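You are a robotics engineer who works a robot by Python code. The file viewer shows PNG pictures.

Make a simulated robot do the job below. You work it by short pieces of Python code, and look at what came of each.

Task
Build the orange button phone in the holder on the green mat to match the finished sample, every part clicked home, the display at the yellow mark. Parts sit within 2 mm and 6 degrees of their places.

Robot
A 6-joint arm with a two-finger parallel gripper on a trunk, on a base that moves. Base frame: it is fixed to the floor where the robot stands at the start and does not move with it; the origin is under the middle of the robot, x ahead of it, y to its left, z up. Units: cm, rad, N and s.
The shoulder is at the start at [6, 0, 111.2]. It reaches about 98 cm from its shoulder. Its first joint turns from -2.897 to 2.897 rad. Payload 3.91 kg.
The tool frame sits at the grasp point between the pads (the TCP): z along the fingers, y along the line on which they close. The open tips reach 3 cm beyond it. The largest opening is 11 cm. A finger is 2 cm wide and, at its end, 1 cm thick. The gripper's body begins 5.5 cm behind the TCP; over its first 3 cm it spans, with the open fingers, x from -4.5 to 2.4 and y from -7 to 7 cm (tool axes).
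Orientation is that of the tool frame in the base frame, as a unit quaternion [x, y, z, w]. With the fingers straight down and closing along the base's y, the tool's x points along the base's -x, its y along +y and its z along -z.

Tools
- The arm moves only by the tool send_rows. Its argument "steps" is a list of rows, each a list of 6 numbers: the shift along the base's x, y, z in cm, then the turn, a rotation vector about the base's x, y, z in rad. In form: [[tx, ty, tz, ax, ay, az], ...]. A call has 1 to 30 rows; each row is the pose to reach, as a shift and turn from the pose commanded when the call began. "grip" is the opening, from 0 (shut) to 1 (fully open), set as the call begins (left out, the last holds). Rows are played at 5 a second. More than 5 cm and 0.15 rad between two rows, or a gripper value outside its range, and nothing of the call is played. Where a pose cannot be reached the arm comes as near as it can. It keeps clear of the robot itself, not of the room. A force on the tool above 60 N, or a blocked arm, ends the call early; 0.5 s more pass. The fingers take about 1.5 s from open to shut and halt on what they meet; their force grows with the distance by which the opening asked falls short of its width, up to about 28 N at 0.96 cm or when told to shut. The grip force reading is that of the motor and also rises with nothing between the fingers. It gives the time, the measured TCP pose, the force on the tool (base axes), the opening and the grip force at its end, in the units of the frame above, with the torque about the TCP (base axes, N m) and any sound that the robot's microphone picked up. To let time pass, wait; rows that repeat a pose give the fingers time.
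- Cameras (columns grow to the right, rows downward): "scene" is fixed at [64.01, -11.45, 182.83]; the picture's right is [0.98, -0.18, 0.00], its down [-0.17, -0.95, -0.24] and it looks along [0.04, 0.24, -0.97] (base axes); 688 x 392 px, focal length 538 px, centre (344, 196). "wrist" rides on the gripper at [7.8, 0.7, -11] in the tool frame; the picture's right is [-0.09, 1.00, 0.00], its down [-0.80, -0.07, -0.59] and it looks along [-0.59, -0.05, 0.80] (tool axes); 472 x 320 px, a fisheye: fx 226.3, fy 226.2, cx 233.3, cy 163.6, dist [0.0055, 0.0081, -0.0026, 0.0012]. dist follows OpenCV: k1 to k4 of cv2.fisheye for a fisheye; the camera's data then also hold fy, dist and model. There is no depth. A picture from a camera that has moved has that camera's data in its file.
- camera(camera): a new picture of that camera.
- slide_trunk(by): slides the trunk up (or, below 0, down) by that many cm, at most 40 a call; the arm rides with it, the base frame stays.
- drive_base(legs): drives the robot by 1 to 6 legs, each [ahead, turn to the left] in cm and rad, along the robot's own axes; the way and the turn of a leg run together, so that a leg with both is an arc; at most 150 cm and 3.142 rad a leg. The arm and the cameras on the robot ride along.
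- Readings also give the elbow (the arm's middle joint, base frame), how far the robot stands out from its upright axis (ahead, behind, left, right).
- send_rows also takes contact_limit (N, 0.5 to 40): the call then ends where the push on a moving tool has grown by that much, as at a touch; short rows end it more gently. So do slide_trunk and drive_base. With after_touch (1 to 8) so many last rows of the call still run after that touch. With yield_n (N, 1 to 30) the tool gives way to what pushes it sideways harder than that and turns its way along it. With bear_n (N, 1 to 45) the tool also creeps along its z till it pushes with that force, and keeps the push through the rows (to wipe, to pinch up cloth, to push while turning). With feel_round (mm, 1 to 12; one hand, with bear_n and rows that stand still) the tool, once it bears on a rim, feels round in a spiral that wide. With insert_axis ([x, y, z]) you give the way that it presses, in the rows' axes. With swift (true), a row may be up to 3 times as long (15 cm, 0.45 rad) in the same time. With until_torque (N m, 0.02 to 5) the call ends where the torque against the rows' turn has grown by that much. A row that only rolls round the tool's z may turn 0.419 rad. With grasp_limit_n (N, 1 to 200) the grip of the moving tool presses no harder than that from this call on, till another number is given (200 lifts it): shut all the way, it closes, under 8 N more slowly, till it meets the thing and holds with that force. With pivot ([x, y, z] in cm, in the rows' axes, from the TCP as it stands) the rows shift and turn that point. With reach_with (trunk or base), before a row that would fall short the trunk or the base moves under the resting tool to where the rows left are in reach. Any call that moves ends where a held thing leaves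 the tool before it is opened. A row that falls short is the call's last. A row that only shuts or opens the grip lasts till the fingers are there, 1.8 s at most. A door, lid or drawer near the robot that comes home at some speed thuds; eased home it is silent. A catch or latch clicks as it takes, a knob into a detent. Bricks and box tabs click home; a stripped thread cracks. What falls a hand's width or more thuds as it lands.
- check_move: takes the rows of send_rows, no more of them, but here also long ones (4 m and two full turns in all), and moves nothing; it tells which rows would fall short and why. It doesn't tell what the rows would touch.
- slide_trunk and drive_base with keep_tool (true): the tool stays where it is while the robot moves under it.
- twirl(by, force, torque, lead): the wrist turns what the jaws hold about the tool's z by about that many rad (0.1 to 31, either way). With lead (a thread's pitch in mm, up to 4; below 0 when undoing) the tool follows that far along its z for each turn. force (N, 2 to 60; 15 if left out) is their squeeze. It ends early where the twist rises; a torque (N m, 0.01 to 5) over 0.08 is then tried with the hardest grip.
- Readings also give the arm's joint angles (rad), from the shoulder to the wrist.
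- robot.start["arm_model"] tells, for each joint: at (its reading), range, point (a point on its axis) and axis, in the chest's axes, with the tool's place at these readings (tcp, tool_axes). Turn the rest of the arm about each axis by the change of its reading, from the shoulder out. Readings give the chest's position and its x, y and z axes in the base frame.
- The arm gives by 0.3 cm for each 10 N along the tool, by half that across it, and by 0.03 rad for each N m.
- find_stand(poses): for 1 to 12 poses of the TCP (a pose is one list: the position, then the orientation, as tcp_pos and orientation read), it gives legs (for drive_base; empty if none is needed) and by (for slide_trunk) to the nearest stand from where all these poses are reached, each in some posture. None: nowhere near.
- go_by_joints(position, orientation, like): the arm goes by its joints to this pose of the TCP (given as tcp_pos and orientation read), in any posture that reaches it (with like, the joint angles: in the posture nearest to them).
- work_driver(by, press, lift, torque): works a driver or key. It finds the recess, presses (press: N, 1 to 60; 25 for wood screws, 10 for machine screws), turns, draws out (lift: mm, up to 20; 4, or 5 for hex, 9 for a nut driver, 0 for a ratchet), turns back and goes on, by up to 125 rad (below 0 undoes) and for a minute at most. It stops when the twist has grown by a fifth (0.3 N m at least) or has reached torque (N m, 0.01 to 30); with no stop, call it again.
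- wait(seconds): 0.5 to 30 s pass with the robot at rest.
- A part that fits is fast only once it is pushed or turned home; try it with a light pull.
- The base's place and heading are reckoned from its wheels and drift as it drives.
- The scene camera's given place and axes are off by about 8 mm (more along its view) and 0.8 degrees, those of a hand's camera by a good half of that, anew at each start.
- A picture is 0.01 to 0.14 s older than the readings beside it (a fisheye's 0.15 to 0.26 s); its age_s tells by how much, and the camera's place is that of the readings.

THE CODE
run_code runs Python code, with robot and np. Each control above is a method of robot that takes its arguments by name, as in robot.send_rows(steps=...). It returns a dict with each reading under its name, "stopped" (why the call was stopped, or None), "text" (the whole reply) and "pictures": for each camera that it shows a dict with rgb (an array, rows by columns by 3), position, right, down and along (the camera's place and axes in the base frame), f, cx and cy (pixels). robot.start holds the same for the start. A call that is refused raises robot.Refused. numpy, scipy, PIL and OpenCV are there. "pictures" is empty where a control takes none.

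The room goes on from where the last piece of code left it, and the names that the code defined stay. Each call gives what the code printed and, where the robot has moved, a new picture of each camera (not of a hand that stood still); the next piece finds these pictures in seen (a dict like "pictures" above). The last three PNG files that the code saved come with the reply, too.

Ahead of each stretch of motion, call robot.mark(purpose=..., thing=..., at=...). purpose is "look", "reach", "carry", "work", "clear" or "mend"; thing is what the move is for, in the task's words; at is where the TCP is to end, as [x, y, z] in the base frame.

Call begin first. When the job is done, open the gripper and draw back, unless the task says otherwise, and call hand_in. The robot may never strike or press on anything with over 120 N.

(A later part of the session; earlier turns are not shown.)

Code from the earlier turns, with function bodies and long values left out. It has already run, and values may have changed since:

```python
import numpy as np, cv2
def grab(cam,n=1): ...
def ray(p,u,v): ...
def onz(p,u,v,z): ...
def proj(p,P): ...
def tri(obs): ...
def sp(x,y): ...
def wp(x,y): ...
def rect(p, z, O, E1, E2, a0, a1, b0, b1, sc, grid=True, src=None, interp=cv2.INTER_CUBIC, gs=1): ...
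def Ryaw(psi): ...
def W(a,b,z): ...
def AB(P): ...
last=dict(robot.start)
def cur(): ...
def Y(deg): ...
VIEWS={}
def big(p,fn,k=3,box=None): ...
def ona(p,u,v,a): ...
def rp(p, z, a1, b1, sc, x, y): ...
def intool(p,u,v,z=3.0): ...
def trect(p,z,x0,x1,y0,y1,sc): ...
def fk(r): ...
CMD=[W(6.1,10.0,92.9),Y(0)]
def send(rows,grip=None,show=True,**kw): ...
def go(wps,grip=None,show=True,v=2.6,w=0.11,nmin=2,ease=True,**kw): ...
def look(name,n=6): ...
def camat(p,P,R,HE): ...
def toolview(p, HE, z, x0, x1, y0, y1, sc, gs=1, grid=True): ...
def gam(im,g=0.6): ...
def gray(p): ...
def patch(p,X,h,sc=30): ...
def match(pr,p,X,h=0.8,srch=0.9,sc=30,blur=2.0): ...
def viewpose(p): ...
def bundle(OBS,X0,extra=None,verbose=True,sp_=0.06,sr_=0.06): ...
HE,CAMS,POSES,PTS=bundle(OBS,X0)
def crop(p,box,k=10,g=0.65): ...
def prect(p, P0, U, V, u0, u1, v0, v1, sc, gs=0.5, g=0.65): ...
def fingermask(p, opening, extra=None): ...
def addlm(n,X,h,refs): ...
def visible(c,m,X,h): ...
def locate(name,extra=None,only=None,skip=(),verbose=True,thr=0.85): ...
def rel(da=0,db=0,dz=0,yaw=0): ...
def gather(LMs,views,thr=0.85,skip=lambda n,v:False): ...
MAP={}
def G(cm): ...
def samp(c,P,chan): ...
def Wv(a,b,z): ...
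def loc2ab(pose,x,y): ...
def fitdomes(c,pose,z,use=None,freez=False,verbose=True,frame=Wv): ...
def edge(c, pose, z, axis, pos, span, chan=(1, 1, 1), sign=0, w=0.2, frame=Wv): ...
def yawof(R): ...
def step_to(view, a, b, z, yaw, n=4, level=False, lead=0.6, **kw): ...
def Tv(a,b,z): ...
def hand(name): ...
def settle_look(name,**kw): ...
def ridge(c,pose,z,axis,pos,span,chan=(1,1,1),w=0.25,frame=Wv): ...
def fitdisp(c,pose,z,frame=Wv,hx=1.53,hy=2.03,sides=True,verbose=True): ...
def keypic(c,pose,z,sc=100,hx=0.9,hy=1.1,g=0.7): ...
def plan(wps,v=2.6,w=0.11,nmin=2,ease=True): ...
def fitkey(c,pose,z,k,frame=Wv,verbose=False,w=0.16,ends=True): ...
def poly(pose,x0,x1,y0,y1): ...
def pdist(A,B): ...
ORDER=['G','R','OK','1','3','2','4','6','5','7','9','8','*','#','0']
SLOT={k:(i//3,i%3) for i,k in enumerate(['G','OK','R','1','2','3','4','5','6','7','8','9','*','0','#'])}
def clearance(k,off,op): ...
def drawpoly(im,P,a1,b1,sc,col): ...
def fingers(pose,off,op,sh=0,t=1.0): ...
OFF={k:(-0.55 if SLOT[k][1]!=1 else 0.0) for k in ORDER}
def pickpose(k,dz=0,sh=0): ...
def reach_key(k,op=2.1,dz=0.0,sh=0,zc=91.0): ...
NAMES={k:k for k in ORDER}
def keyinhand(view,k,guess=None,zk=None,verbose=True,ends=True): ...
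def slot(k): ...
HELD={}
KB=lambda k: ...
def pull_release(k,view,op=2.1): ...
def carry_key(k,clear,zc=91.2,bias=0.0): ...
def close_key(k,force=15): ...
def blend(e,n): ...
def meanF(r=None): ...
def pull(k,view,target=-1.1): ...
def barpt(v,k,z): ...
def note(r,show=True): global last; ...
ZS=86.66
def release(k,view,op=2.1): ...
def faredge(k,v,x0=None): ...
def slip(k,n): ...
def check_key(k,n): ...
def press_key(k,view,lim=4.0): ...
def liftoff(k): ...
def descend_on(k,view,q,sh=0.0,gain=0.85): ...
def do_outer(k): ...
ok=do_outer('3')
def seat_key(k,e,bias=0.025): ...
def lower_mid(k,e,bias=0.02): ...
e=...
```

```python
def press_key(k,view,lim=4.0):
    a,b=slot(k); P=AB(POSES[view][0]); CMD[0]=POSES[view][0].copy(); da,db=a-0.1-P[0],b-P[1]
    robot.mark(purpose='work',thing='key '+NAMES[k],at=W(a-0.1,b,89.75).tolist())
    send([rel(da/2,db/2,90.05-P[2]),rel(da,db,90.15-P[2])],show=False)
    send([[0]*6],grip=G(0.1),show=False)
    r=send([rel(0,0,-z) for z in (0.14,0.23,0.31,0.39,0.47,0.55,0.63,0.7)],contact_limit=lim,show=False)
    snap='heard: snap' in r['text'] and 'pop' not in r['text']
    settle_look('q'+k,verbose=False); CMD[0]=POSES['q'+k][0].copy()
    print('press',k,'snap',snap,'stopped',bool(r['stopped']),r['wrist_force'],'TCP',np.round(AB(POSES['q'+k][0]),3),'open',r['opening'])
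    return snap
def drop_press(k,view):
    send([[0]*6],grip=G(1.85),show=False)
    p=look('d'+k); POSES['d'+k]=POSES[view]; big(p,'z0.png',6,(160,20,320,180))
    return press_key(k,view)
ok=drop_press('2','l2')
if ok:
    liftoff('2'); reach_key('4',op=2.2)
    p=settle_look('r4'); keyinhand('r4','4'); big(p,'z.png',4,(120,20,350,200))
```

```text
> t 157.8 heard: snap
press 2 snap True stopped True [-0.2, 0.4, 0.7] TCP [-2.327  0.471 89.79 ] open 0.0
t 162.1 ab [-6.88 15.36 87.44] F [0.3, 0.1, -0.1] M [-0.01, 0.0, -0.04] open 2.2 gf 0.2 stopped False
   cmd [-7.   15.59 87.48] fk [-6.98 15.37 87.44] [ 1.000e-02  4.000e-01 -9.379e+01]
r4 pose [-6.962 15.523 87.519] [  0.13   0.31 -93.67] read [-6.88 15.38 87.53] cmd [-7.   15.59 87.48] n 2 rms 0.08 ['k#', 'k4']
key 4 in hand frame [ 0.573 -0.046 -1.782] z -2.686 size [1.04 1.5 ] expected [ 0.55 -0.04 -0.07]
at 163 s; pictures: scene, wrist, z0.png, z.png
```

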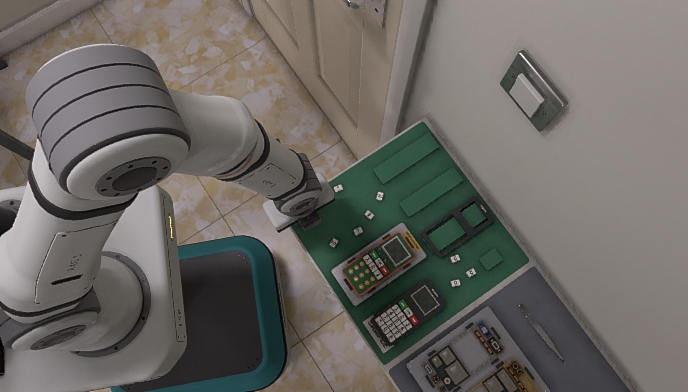

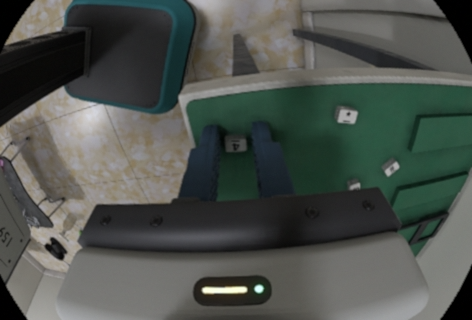

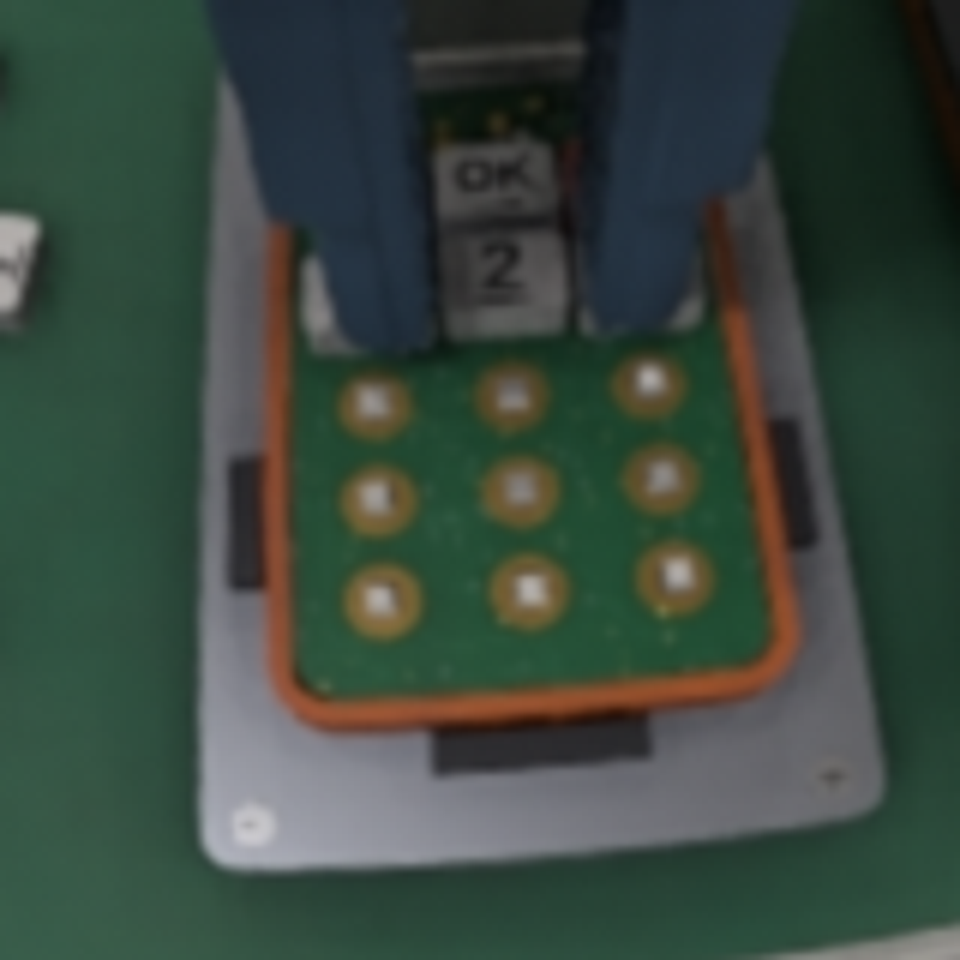

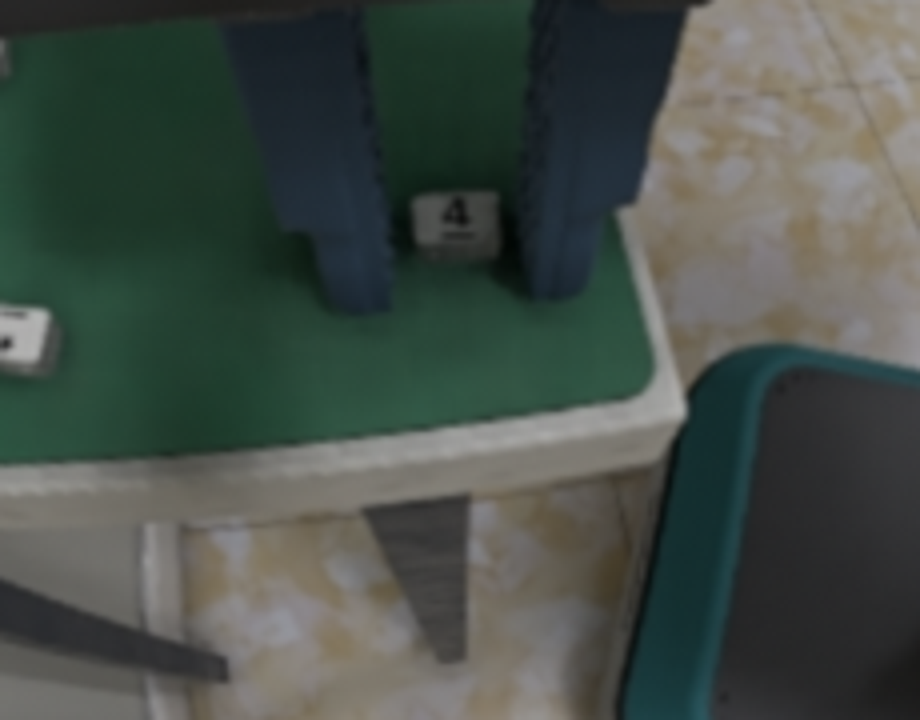

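```python
def do_outer(k,bias=-0.03):
    close_key(k,force=10); assert HELD[k][0][0]>0.45; carry_key(k,0.82,bias=bias)
    e=check_key(k,'h'+k); big(VIEWS['h'+k],'w.png',6,(160,20,320,180))
    if np.abs(e[:2]).max()>0.25 or abs(faredge(k,'h'+k)-HELD[k][0][0])>0.09: print('CHECK'); return False
    return seat_key(k,e,bias=bias)
ok=do_outer('4')
if ok and release('4','p4',op=2.1):
    reach_key('6',op=2.1,zc=91.2)
    p=settle_look('r6'); keyinhand('r6','6'); big(p,'z.png',4,(120,20,350,200))
```

```text
gripped 4 TCP [-6.83 15.41 87.38] n 1 width 1.44 gf 8.4 x in hand 0.518 (map 0.443) depth 0.450
t 167.4 ab [-3.72  2.12 89.97] F [0.2, -0.3, 0.5] M [0.03, 0.0, 0.03] open 1.44 gf 8.2 stopped False
   cmd [-3.89  2.08 90.03] fk [-3.84  1.94 89.99] [-0.01  0.31 -0.21]
h4 TCP [-3.789  2.144 90.066] cmd [-3.89  2.08 90.03] n 11 slip [0.   0.   0.98] x 0.52 edge now 0.51 | off slot [0.063 0.065] yaw -0.15 key top z 87.515 F [ 0.24 -0.26  0.11]
   > t 170.0 a touch in row 7; it went on from row 10
   > t 170.0 heard: snap
seat 4 snap True stopped False [-1.4, 4.5, 1.1]
p4 TCP [-3.912  2.077 89.324] cmd [-3.98  2.02 88.85] n 11 slip [0.   0.   0.98] x 0.52 edge now 0.51 | off slot [-0.068  0.004] yaw -0.05 key top z 86.771 F [-1.68  3.94  1.17]
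t 175.1 ab [11.06 -7.18 87.46] F [0.8, -0.6, -0.6] M [0.04, 0.01, 0.01] open 2.16 gf 0.0 stopped False
   cmd [11.09 -7.13 87.48] fk [11.09 -7.37 87.44] [-0.13  0.41 76.73]
r6 pose [11.092 -7.13  87.452] [-0.09  0.29 76.76] read [11.02 -7.3  87.51] cmd [11.09 -7.13 87.48] n 9 rms 0.38 ['k0', 'k5', 's1', 's3', 'sOK', 'sd1', 'sd3', 'sd4', 'spk']
key 6 in hand frame [ 0.593 -0.038  0.586] z -2.620 size [1.07 1.49] expected [ 0.6  -0.01  0.07]
at 176 s; pictures: scene, wrist, w.png, z.png
```

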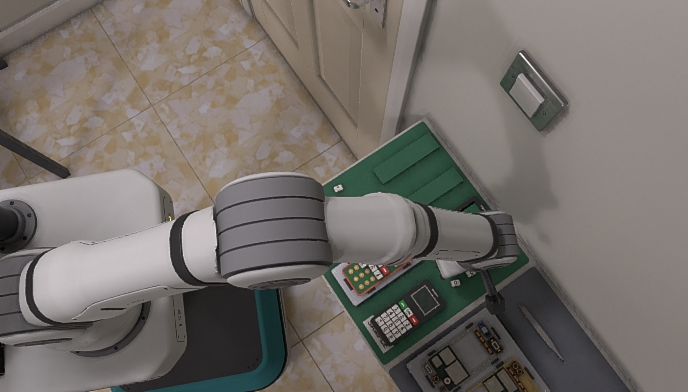

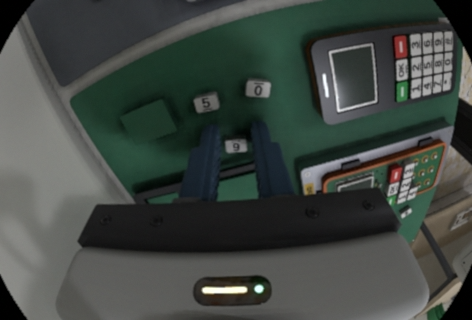

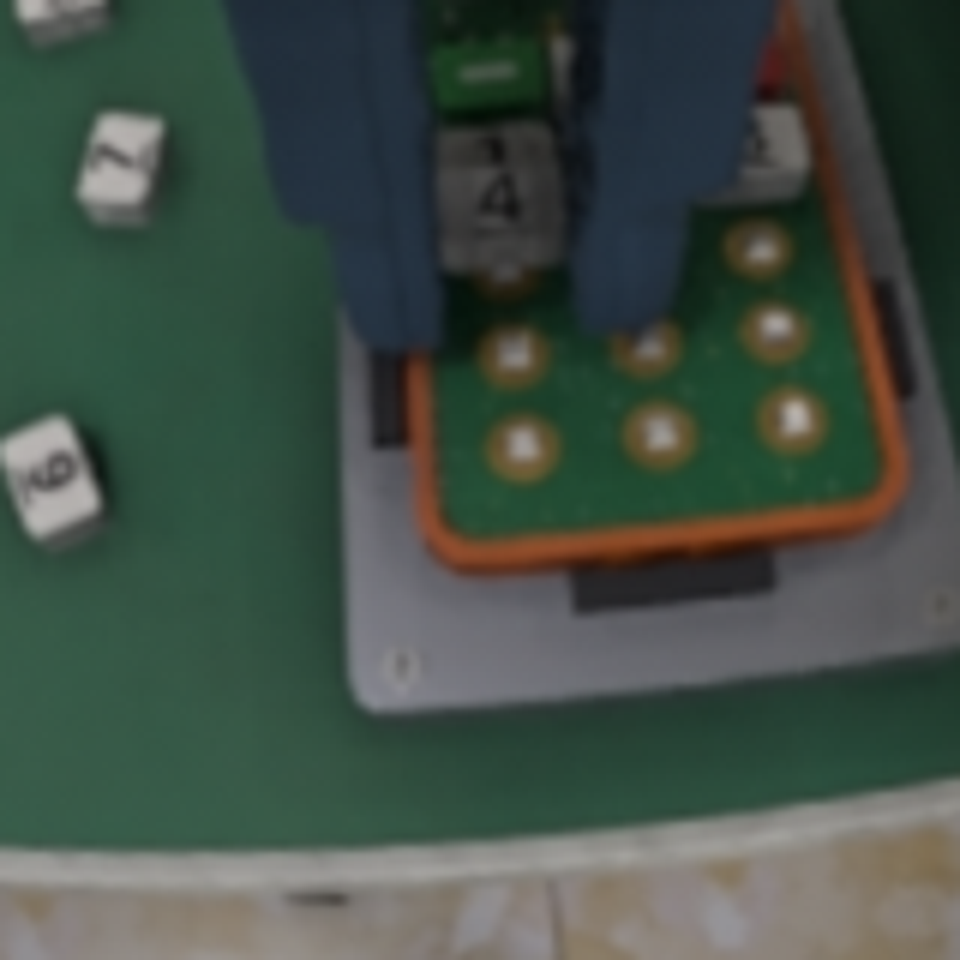

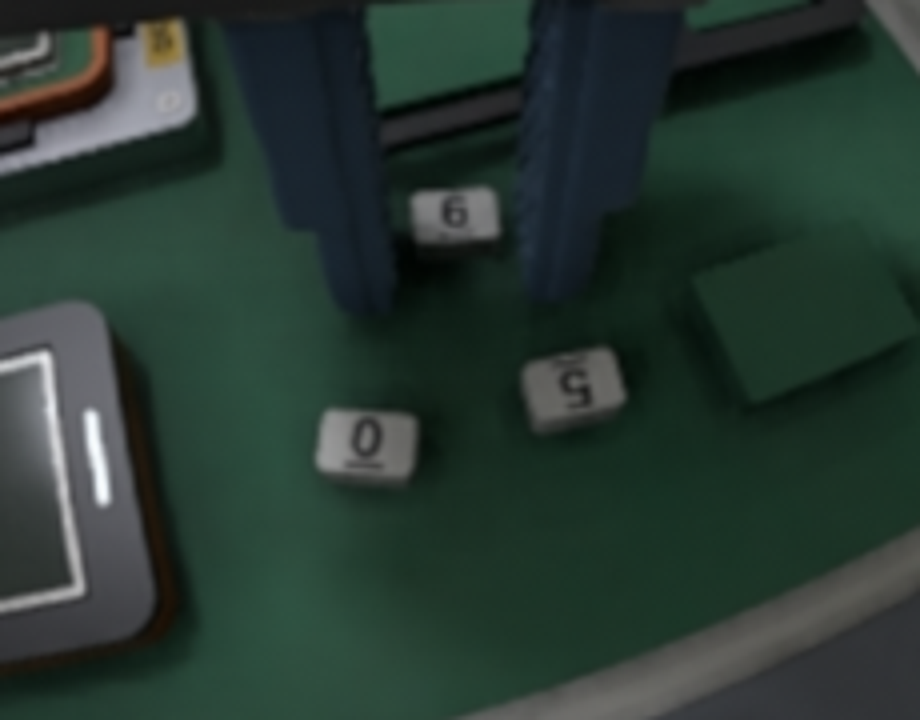

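```python
for i,(x,y) in enumerate([(1.53,2.03),(1.53,-2.03),(-1.53,2.03),(-1.53,-2.03)]): addlm('pd%d'%i,(2.965+x,0.48+y,86.47),0.45,['r1'])
addlm('lab3',(6.67,0.48,85.4),0.6,['r1','v10']); addlm('hc3',(7.1,4.15,85.35),0.5,['r1','v10']); addlm('rs3',(8.76,7.5,84.85),0.45,['r1'])
ok=do_outer('6')
if ok and release('6','p6',op=2.0):
    reach_key('5',op=2.0,dz=0.5,zc=91.2)
    p=settle_look('r5'); q5,_=keyinhand('r5','5'); big(p,'z.png',4,(120,20,350,200))
```

```text
gripped 6 TCP [11.04 -7.16 87.5 ] n 10 width 1.4 gf 8.1 x in hand 0.638 (map 0.648) depth 0.331
t 180.3 ab [-3.99 -1.3  90.1 ] F [0.5, 0.2, -0.4] M [0.0, 0.0, -0.02] open 1.39 gf 8.0 stopped False
   cmd [-4.02 -1.12 90.15] fk [-3.97 -1.41 90.12] [-0.05  0.21  0.12]
h6 TCP [-4.002 -1.228 90.124] cmd [-4.02 -1.12 90.15] n 11 slip [0.   0.   0.81] x 0.64 edge now 0.63 | off slot [-0.025 -0.105] yaw 0.23 key top z 87.454 F [ 0.15  0.05 -0.09]
   > t 183.2 a touch in row 8; it went on from row 9
   > t 183.2 heard: snap
seat 6 snap True stopped False [1.1, -1.1, 1.6]
p6 TCP [-3.985 -1.134 89.378] cmd [-4.02 -1.01 89.03] n 11 slip [0.   0.   0.85] x 0.64 edge now 0.61 | off slot [-0.004 -0.015] yaw 0.24 key top z 86.709 F [ 2.21 -0.61  1.01]
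t 188.4 ab [ 12.13 -10.26  88.13] F [-0.4, -0.4, -0.8] M [0.01, -0.02, 0.0] open 1.98 gf 0.2 stopped False
   cmd [ 12.06 -10.19  88.16] fk [ 12.19 -10.31  88.14] [ -0.26   0.26 -96.69]
r5 pose [ 12.157 -10.255  88.115] [-6.000e-02  3.800e-01 -9.657e+01] read [ 12.2  -10.29  88.11] cmd [ 12.06 -10.19  88.16] n 11 rms 0.33 ['fw1', 'lab2', 's1', 's3', 's7', 'sOK', 'sd1', 'sd2', 'sd4', 'spk', 'pd3']
key 5 in hand frame [-0.022 -0.07  -1.361] z -3.285 size [1.04 1.49] expected [-0.04 -0.1  -0.01]
at 189 s; pictures: scene, wrist, w.png, z.png
```

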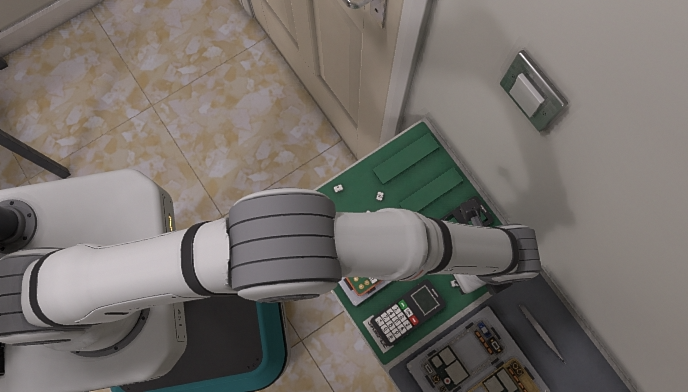

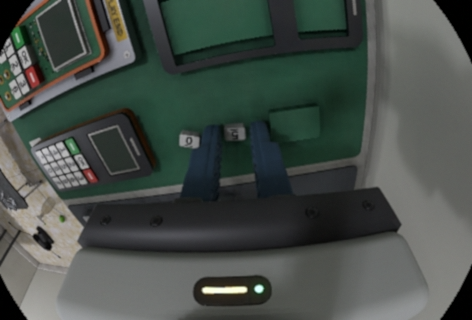

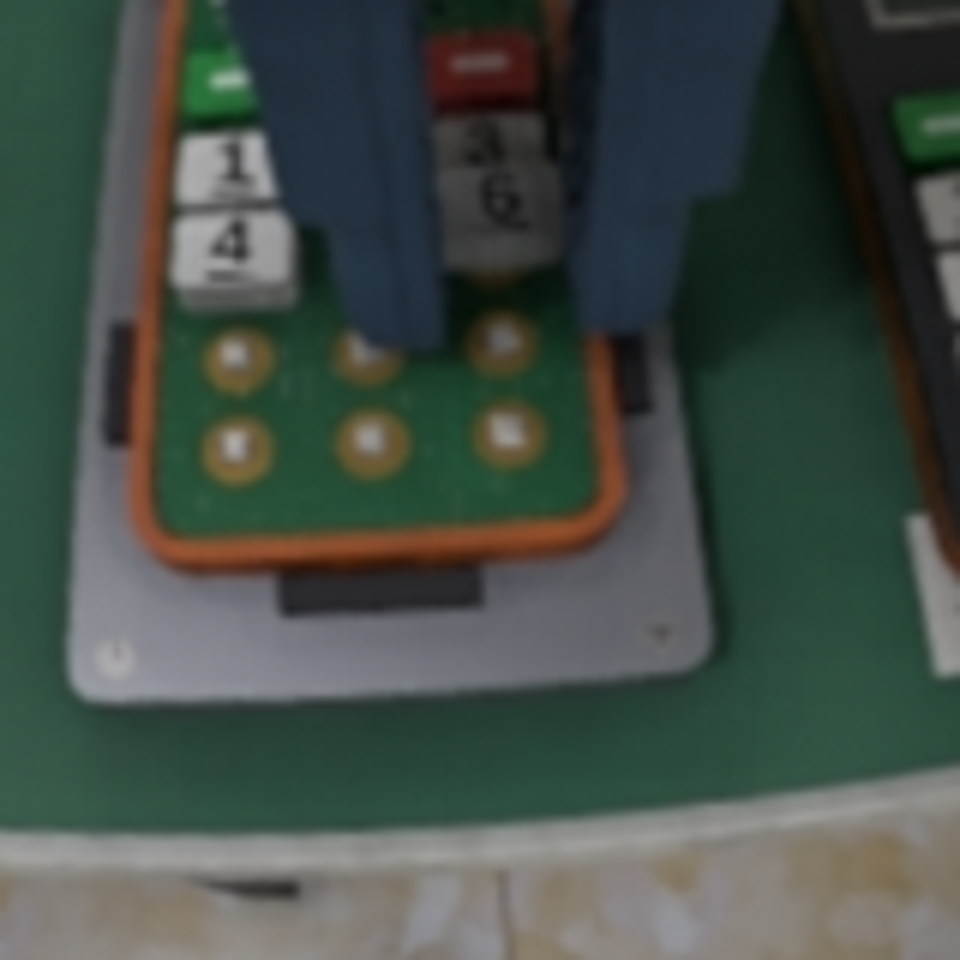

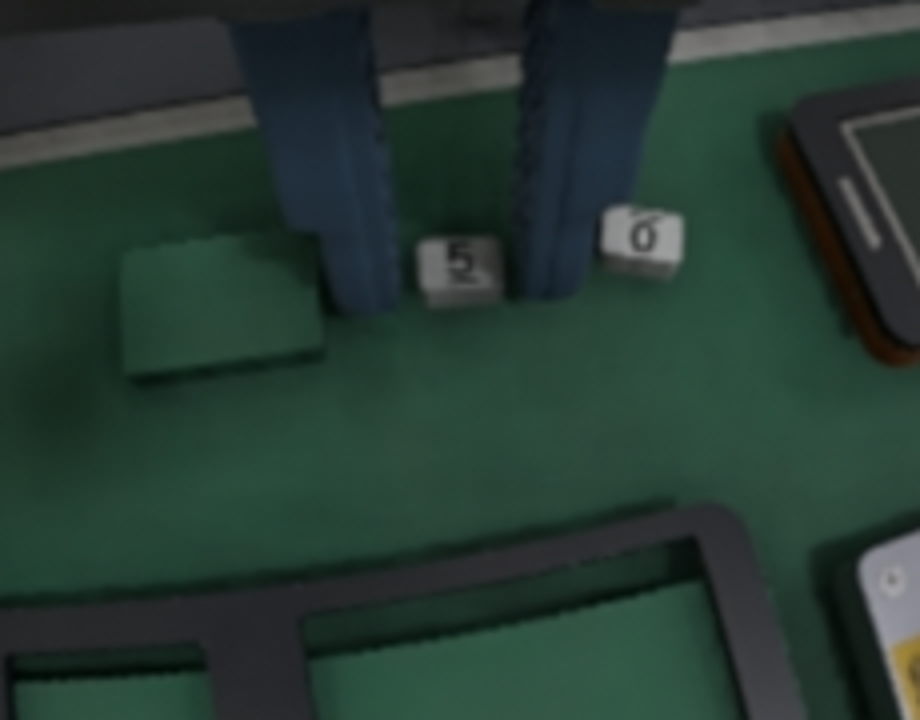

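```python
def do_mid(k,bias=-0.02):
    close_key(k,force=10); assert 3+HELD[k][1]>0.03; carry_key(k,0.85,bias=bias)
    e=check_key(k,'h'+k)
    if np.abs(e[:2]).max()>0.25 or abs(faredge(k,'h'+k)-HELD[k][0][0])>0.1: print('CHECK'); big(VIEWS['h'+k],'w.png',6,(160,20,320,180)); return False
    e=lower_mid(k,e,bias); big(VIEWS['l'+k],'w.png',6,(160,20,320,180))
    return np.abs(e[:2]).max()<0.1 and POSES['l'+k][0][2]<89.96
descend_on('5','r5',q5)
ok=do_mid('5'); print(ok)
if ok and drop_press('5','l5'):
    liftoff('5'); reach_key('7',op=2.1)
    p=settle_look('r7'); keyinhand('r7','7'); big(p,'z.png',4,(120,20,350,200))
```

```text
gripped 5 TCP [ 11.96 -10.19  87.59] n 11 width 1.37 gf 8.5 x in hand -0.027 (map -0.013) depth 0.238
t 195.1 ab [-3.5   0.49 90.37] F [0.2, 0.9, -0.3] M [0.02, 0.02, 0.01] open 1.37 gf 7.1 stopped False
   cmd [-3.34  0.48 90.27] fk [-3.47  0.39 90.33] [-0.07  0.2  -0.17]
h5 TCP [-3.484  0.636 90.327] cmd [-3.34  0.48 90.27] n 13 slip [0.   0.   0.92] x -0.03 edge now -0.03 | off slot [-0.178  0.156] yaw -0.14 key top z 87.565 F [-0.07 -0.3  -0.51]
lowered, stopped False
l5 TCP [-3.341  0.447 89.858] cmd [-3.18  0.33 89.81] n 13 slip [0.   0.   0.92] x -0.03 edge now -0.03 | off slot [-0.036 -0.033] yaw -0.17 key top z 87.096 F [ 0.2  -0.22 -0.03]
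True
   > t 201.5 heard: snap
press 5 snap True stopped True [0.4, 0.4, 1.0] TCP [-3.397  0.466 89.799] open 0.03
t 205.8 ab [-0.37  6.89 87.54] F [-0.3, -0.2, 0.2] M [0.0, -0.02, -0.03] open 2.11 gf 0.2 stopped False
   cmd [-0.48  6.95 87.48] fk [-0.45  6.75 87.45] [-0.15  0.28 81.05]
r7 pose [-0.469  6.959 87.455] [-0.14  0.35 81.19] read [-0.45  6.8  87.48] cmd [-0.48  6.95 87.48] n 6 rms 0.50 ['hc1', 'rs', 'pd0', 'pd1', 'lab3', 'hc3']
key 7 in hand frame [ 0.59  -0.005  0.185] z -2.622 size [1.06 1.49] expected [0.6  0.   0.08]
at 206 s; pictures: scene, wrist, w.png, z0.png, z.png
```

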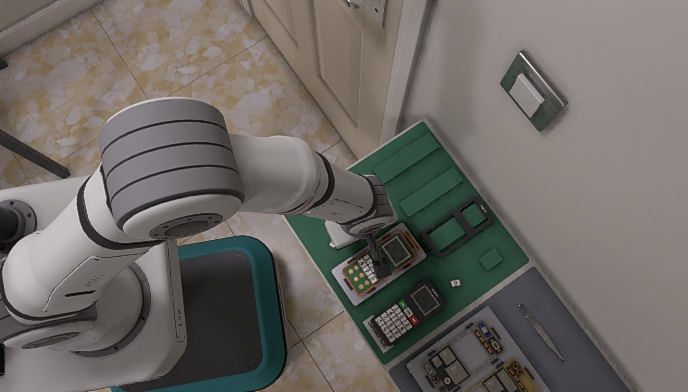

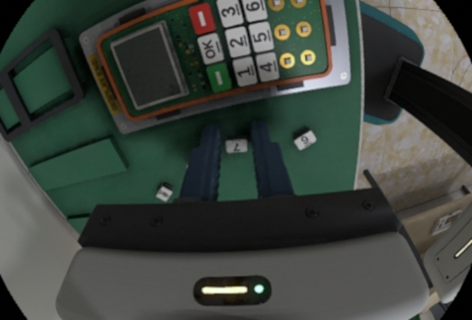

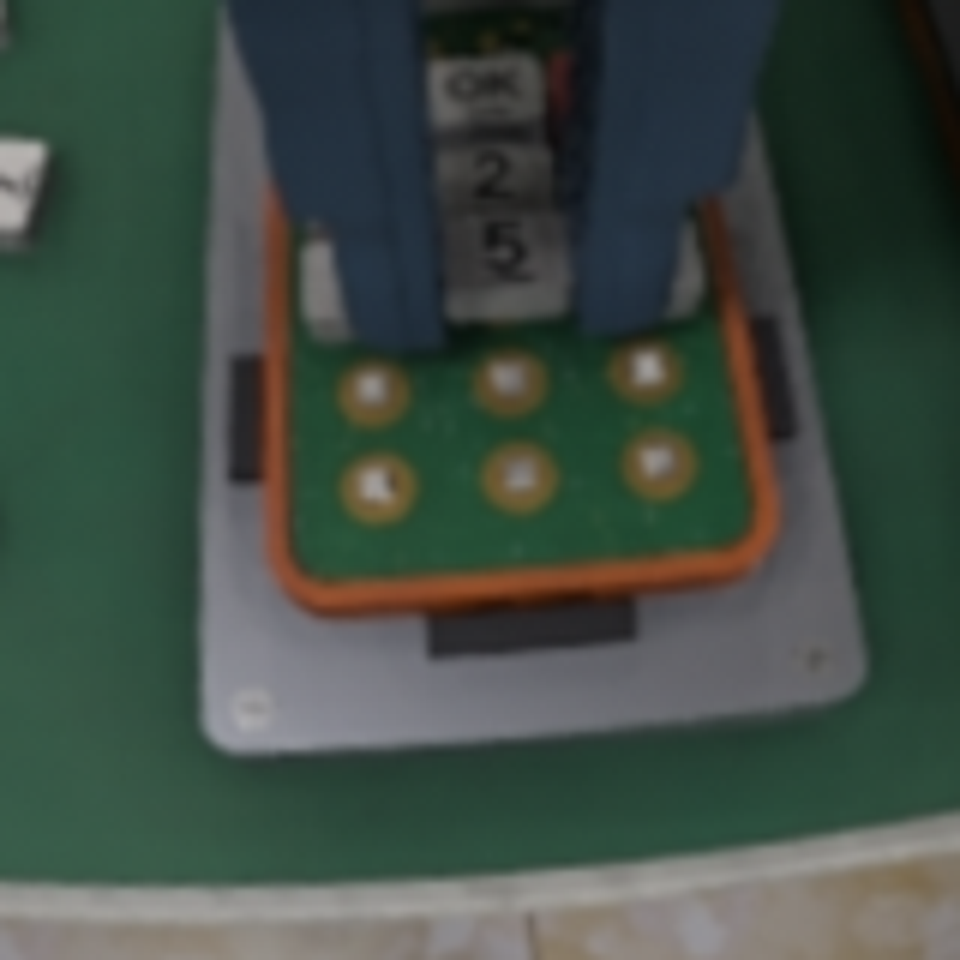

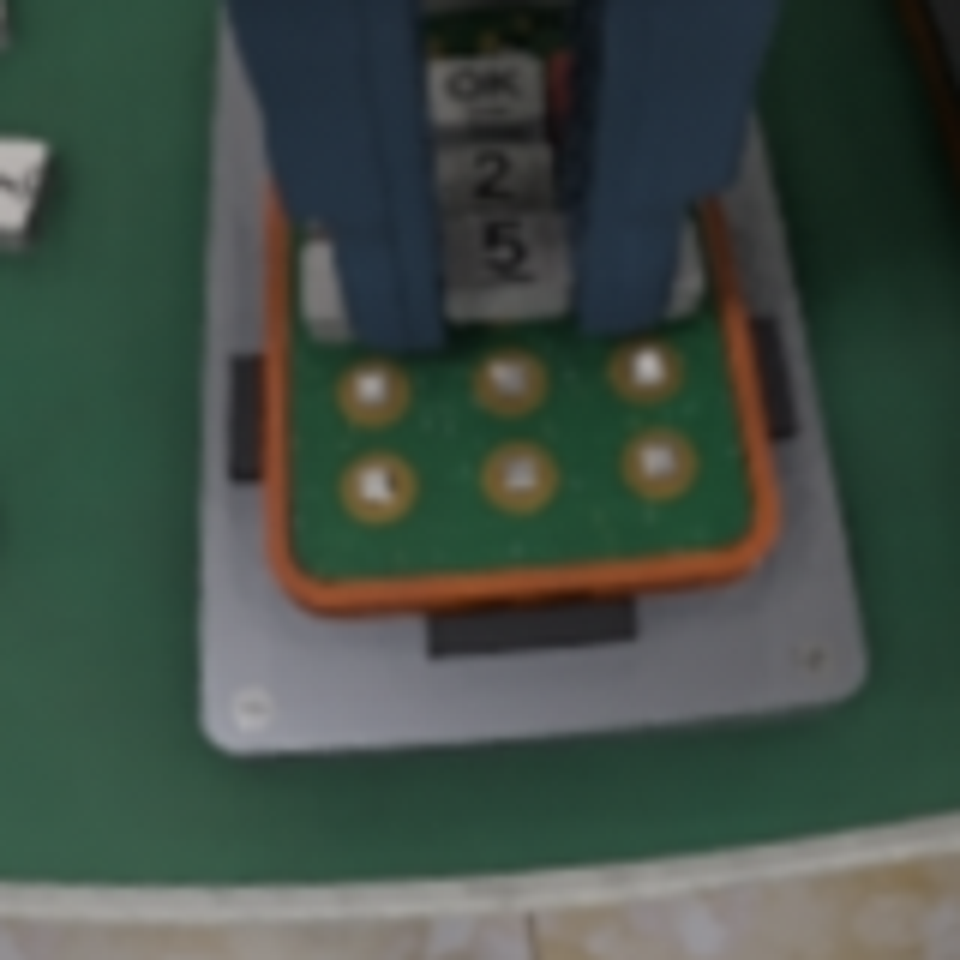

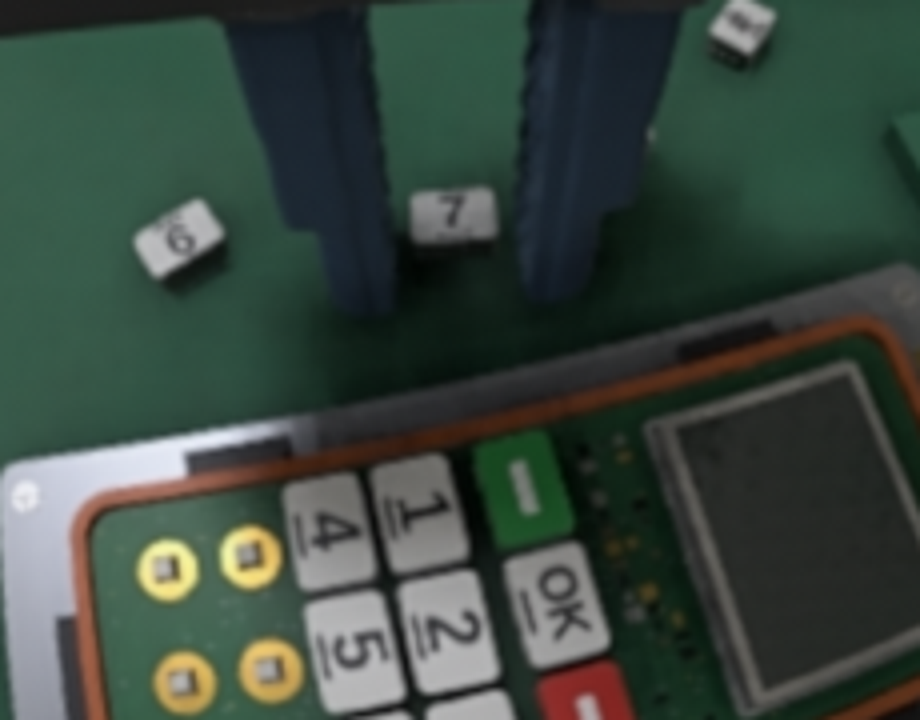

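```python
for i in range(4): MAP.pop('pd%d'%i)
ok=do_outer('7')
if ok and release('7','p7',op=2.1):
    reach_key('9',op=2.1)
    p=settle_look('r9'); keyinhand('r9','9'); big(p,'z.png',4,(120,20,350,200))
```

```text
gripped 7 TCP [-0.48  6.92 87.48] n 5 width 1.4 gf 7.7 x in hand 0.551 (map 0.639) depth 0.351
t 211.1 ab [-5.22  1.96 90.08] F [0.2, -0.1, 0.3] M [0.03, -0.05, -0.01] open 1.4 gf 8.1 stopped False
   cmd [-5.12  2.08 90.13] fk [-5.13  1.85 90.08] [-0.01  0.15 -0.21]
h7 TCP [-5.136  2.024 90.151] cmd [-5.12  2.08 90.13] n 11 slip [0.   0.   0.81] x 0.55 edge now 0.55 | off slot [-0.045 -0.059] yaw -0.12 key top z 87.501 F [0.42 0.44 0.23]
   > t 213.8 a touch in row 7; it went on from row 9
   > t 213.8 heard: snap
seat 7 snap True stopped False [0.3, -0.5, 0.4]
p7 TCP [-5.128  2.121 89.386] cmd [-5.11  2.14 88.97] n 11 slip [0.   0.   0.85] x 0.55 edge now 0.54 | off slot [-0.039  0.038] yaw -0.08 key top z 86.736 F [-0.23 -0.31  0.8 ]
t 218.3 ab [-5.7   8.72 87.4 ] F [0.0, -0.3, 0.2] M [0.01, -0.01, 0.0] open 2.1 gf 0.1 stopped False
   cmd [-5.55  8.79 87.48] fk [-5.68  8.74 87.44] [-1.000e-01  3.000e-02 -6.576e+01]
r9 pose [-5.621  8.845 87.454] [-1.000e-02  2.000e-02 -6.579e+01] read [-5.62  8.74 87.48] cmd [-5.55  8.79 87.48] n 2 rms 0.07 ['k#', 'k8']
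key 9 in hand frame [0.7   0.049 0.152] z -2.624 size [1.05 1.5 ] expected [ 0.68  0.04 -0.2 ]
at 219 s; pictures: scene, wrist, w.png, z.png
```

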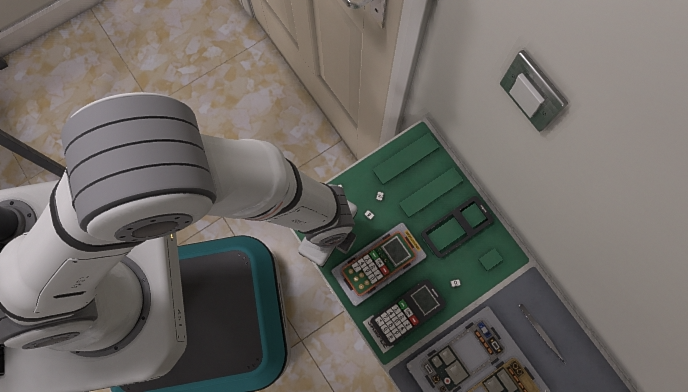

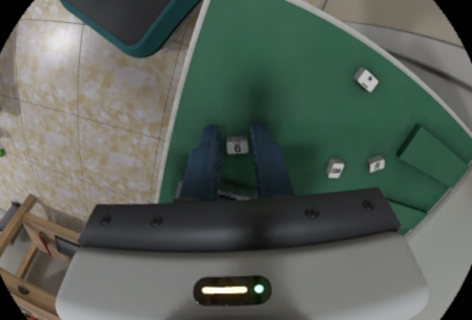

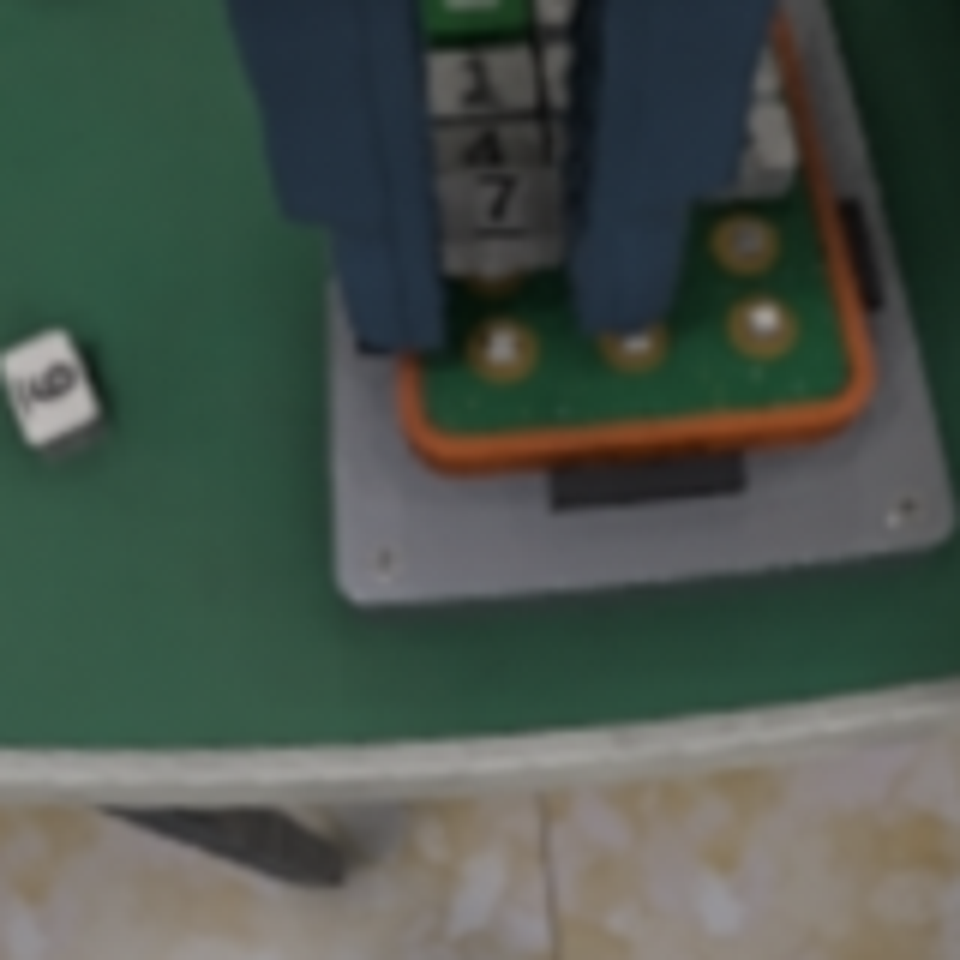

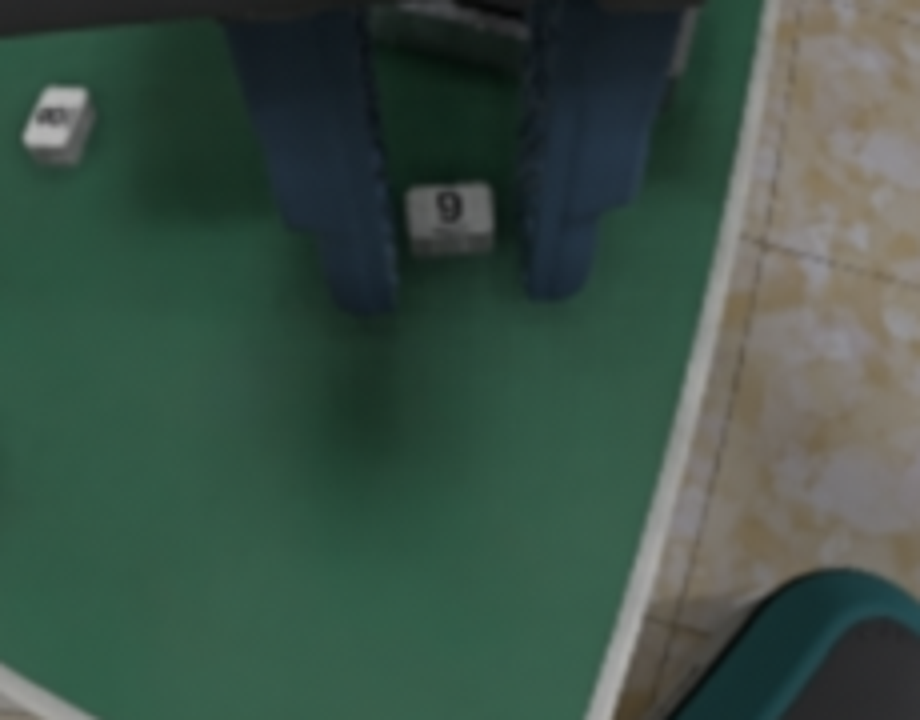

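```python
ok=do_outer('9')
if ok and release('9','p9',op=2.1):
    reach_key('8',op=2.1)
    p=settle_look('r8'); keyinhand('r8','8'); big(p,'z.png',4,(120,20,350,200))
```

```text
gripped 9 TCP [-5.63  8.85 87.45] n 2 width 1.44 gf 8.5 x in hand 0.711 (map 0.697) depth 0.382
t 223.1 ab [-5.27 -1.17 90.16] F [-0.3, -0.4, 0.2] M [0.0, 0.0, -0.03] open 1.44 gf 8.4 stopped False
   cmd [-5.29 -1.12 90.1 ] fk [-5.21 -1.33 90.2 ] [ 0.13  0.19 -0.3 ]
h9 TCP [-5.255 -1.125 90.185] cmd [-5.29 -1.12 90.1 ] n 9 slip [0.   0.   0.95] x 0.71 edge now 0.69 | off slot [-0.006 -0.002] yaw -0.28 key top z 87.564 F [0.01 0.16 0.07]
   > t 226.0 a touch in row 7; it went on from row 10
   > t 226.0 heard: snap
seat 9 snap True stopped False [1.3, -4.6, 4.1]
p9 TCP [-5.247 -1.125 89.289] cmd [-5.31 -1.12 88.87] n 9 slip [0.   0.   0.97] x 0.71 edge now 0.68 | off slot [0.007 0.001] yaw 0.29 key top z 86.670 F [ 1.08 -4.07  3.38]
t 229.9 ab [ 2.99  8.67 87.62] F [0.0, -0.3, 0.4] M [0.01, -0.01, -0.03] open 2.15 gf 0.1 stopped False
   cmd [ 3.06  8.88 87.66] fk [ 3.01  8.63 87.58] [-0.07  0.2  13.88]
r8 pose [ 3.05   8.78  87.565] [-0.04  0.2  13.85] read [ 3.    8.7  87.61] cmd [ 3.06  8.88 87.66] n 3 rms 0.14 ['sd1', 'sd3', 'spk']
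key 8 in hand frame [0.058 0.054 0.823] z -2.735 size [1.03 1.49] expected [0.04 0.09 0.22]
at 230 s; pictures: scene, wrist, w.png, z.png
```

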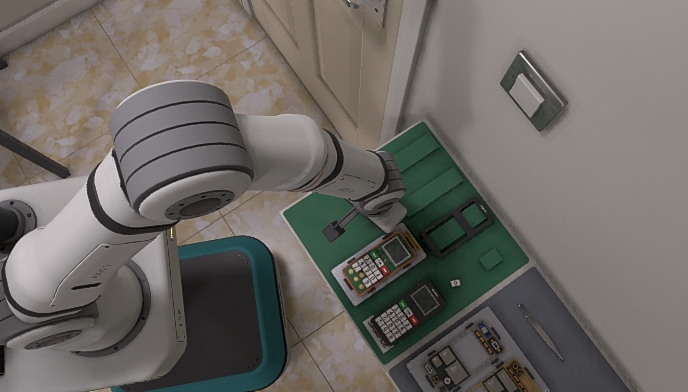

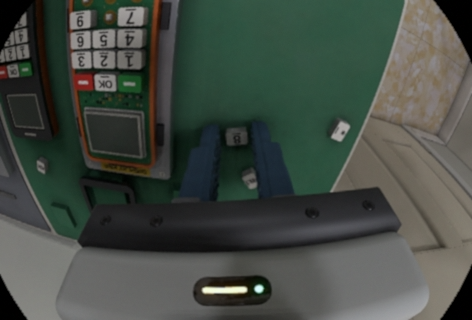

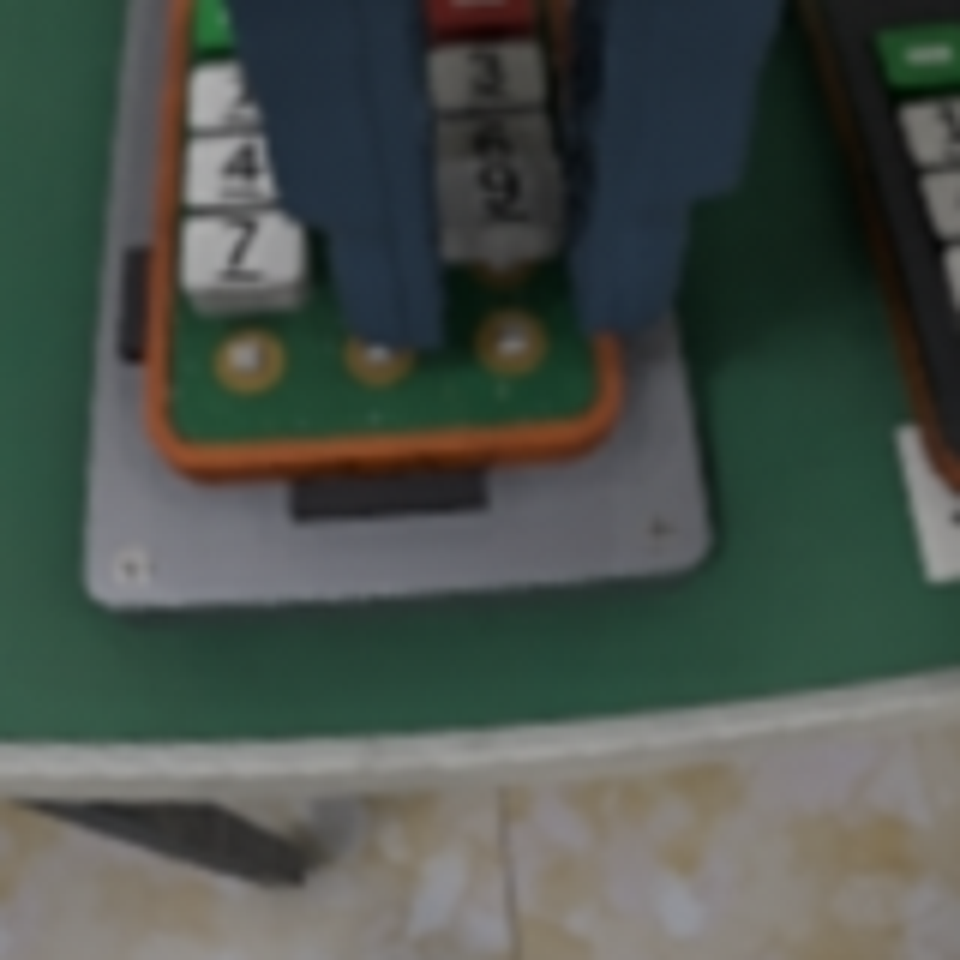

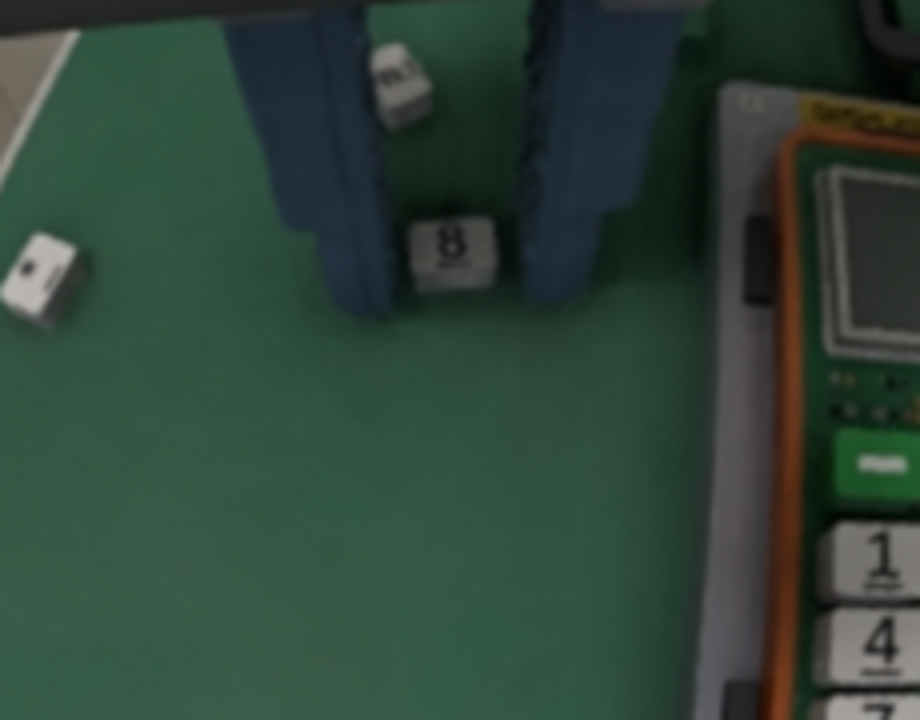

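```python
ok=do_mid('8'); print(ok)
if ok and drop_press('8','l8'):
    liftoff('8'); reach_key('*',op=2.0,dz=0.62)
    p=settle_look('r*'); qs,_=keyinhand('r*','*'); big(p,'z.png',4,(120,20,350,200))
```

```text
gripped 8 TCP [ 3.07  8.75 87.6 ] n 3 width 1.43 gf 7.9 x in hand 0.076 (map 0.035) depth 0.226
t 233.8 ab [-4.63  0.48 90.14] F [0.0, 0.4, 0.2] M [0.03, 0.02, 0.0] open 1.43 gf 8.3 stopped False
   cmd [-4.64  0.48 90.28] fk [-4.65  0.35 90.12] [-0.23  0.21 -0.31]
h8 TCP [-4.584  0.519 90.17 ] cmd [-4.64  0.48 90.28] n 9 slip [0.   0.   0.99] x 0.08 edge now 0.04 | off slot [0.024 0.027] yaw -0.09 key top z 87.396 F [-0.38  0.25  0.35]
lowered, stopped False
l8 TCP [-4.692  0.493 90.009] cmd [-4.69  0.46 89.98] n 9 slip [0.   0.   0.99] x 0.08 edge now 0.04 | off slot [-0.082 -0.001] yaw -0.11 key top z 87.234 F [ 0.03 -0.04  0.06]
False
at 236 s; pictures: scene, wrist, w.png
```

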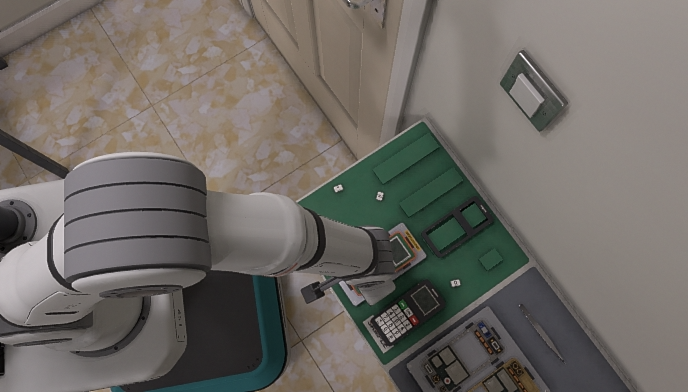

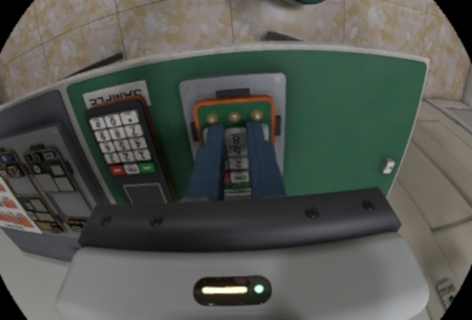

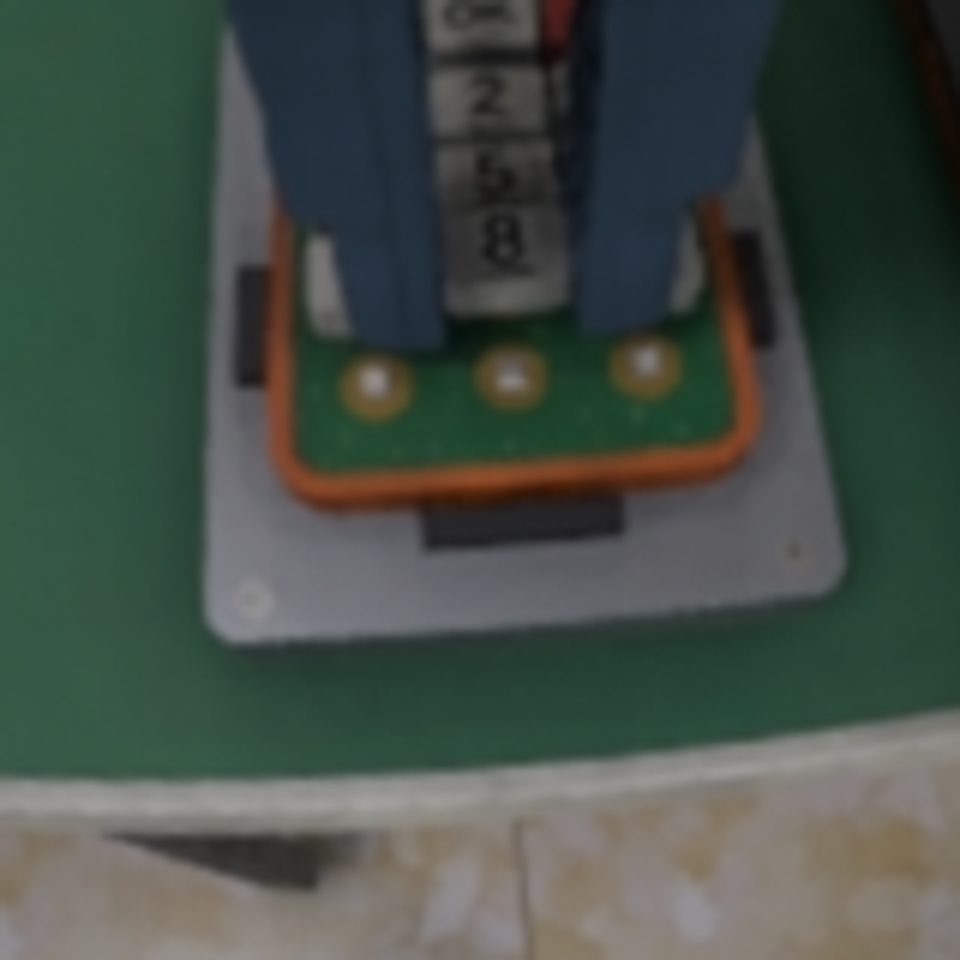

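```python
send([rel(0.05,0,-0.07),rel(0.08,0,-0.13)],contact_limit=2,show=False)
e=check_key('8','l8')
if np.abs(e[:2]).max()<0.1 and POSES['l8'][0][2]<89.96 and drop_press('8','l8'):
    liftoff('8'); reach_key('*',op=2.0,dz=0.62)
    p=settle_look('r*'); qs,_=keyinhand('r*','*'); big(p,'z.png',4,(120,20,350,200))
```

```text
l8 TCP [-4.69   0.495 89.883] cmd [-4.61  0.46 89.85] n 9 slip [0.   0.   0.98] x 0.08 edge now 0.04 | off slot [-0.08   0.002] yaw -0.08 key top z 87.109 F [ 0.34 -0.45  0.29]
   > t 241.5 heard: snap
press 8 snap True stopped True [-0.4, -0.2, 1.6] TCP [-4.627  0.496 89.799] open 0.06
t 245.6 ab [ 3.52 11.61 88.1 ] F [0.0, -0.2, -0.3] M [0.02, 0.0, -0.01] open 2.03 gf 0.0 stopped False
   cmd [ 3.55 11.8  88.1 ] fk [ 3.69 11.5  88.14] [-0.24  0.24 85.84]
r* pose [ 3.581 11.719 88.048] [-0.21  0.32 85.79] read [ 3.51 11.59 88.08] cmd [ 3.55 11.8  88.1 ] n 3 rms 0.20 ['hc1', 'rs', 'hc3']
key * in hand frame [  0.427   0.218 -14.36 ] z -3.215 size [1.12 1.68] expected [0.7  0.03 0.3 ]
at 246 s; pictures: scene, wrist, z0.png, z.png
```

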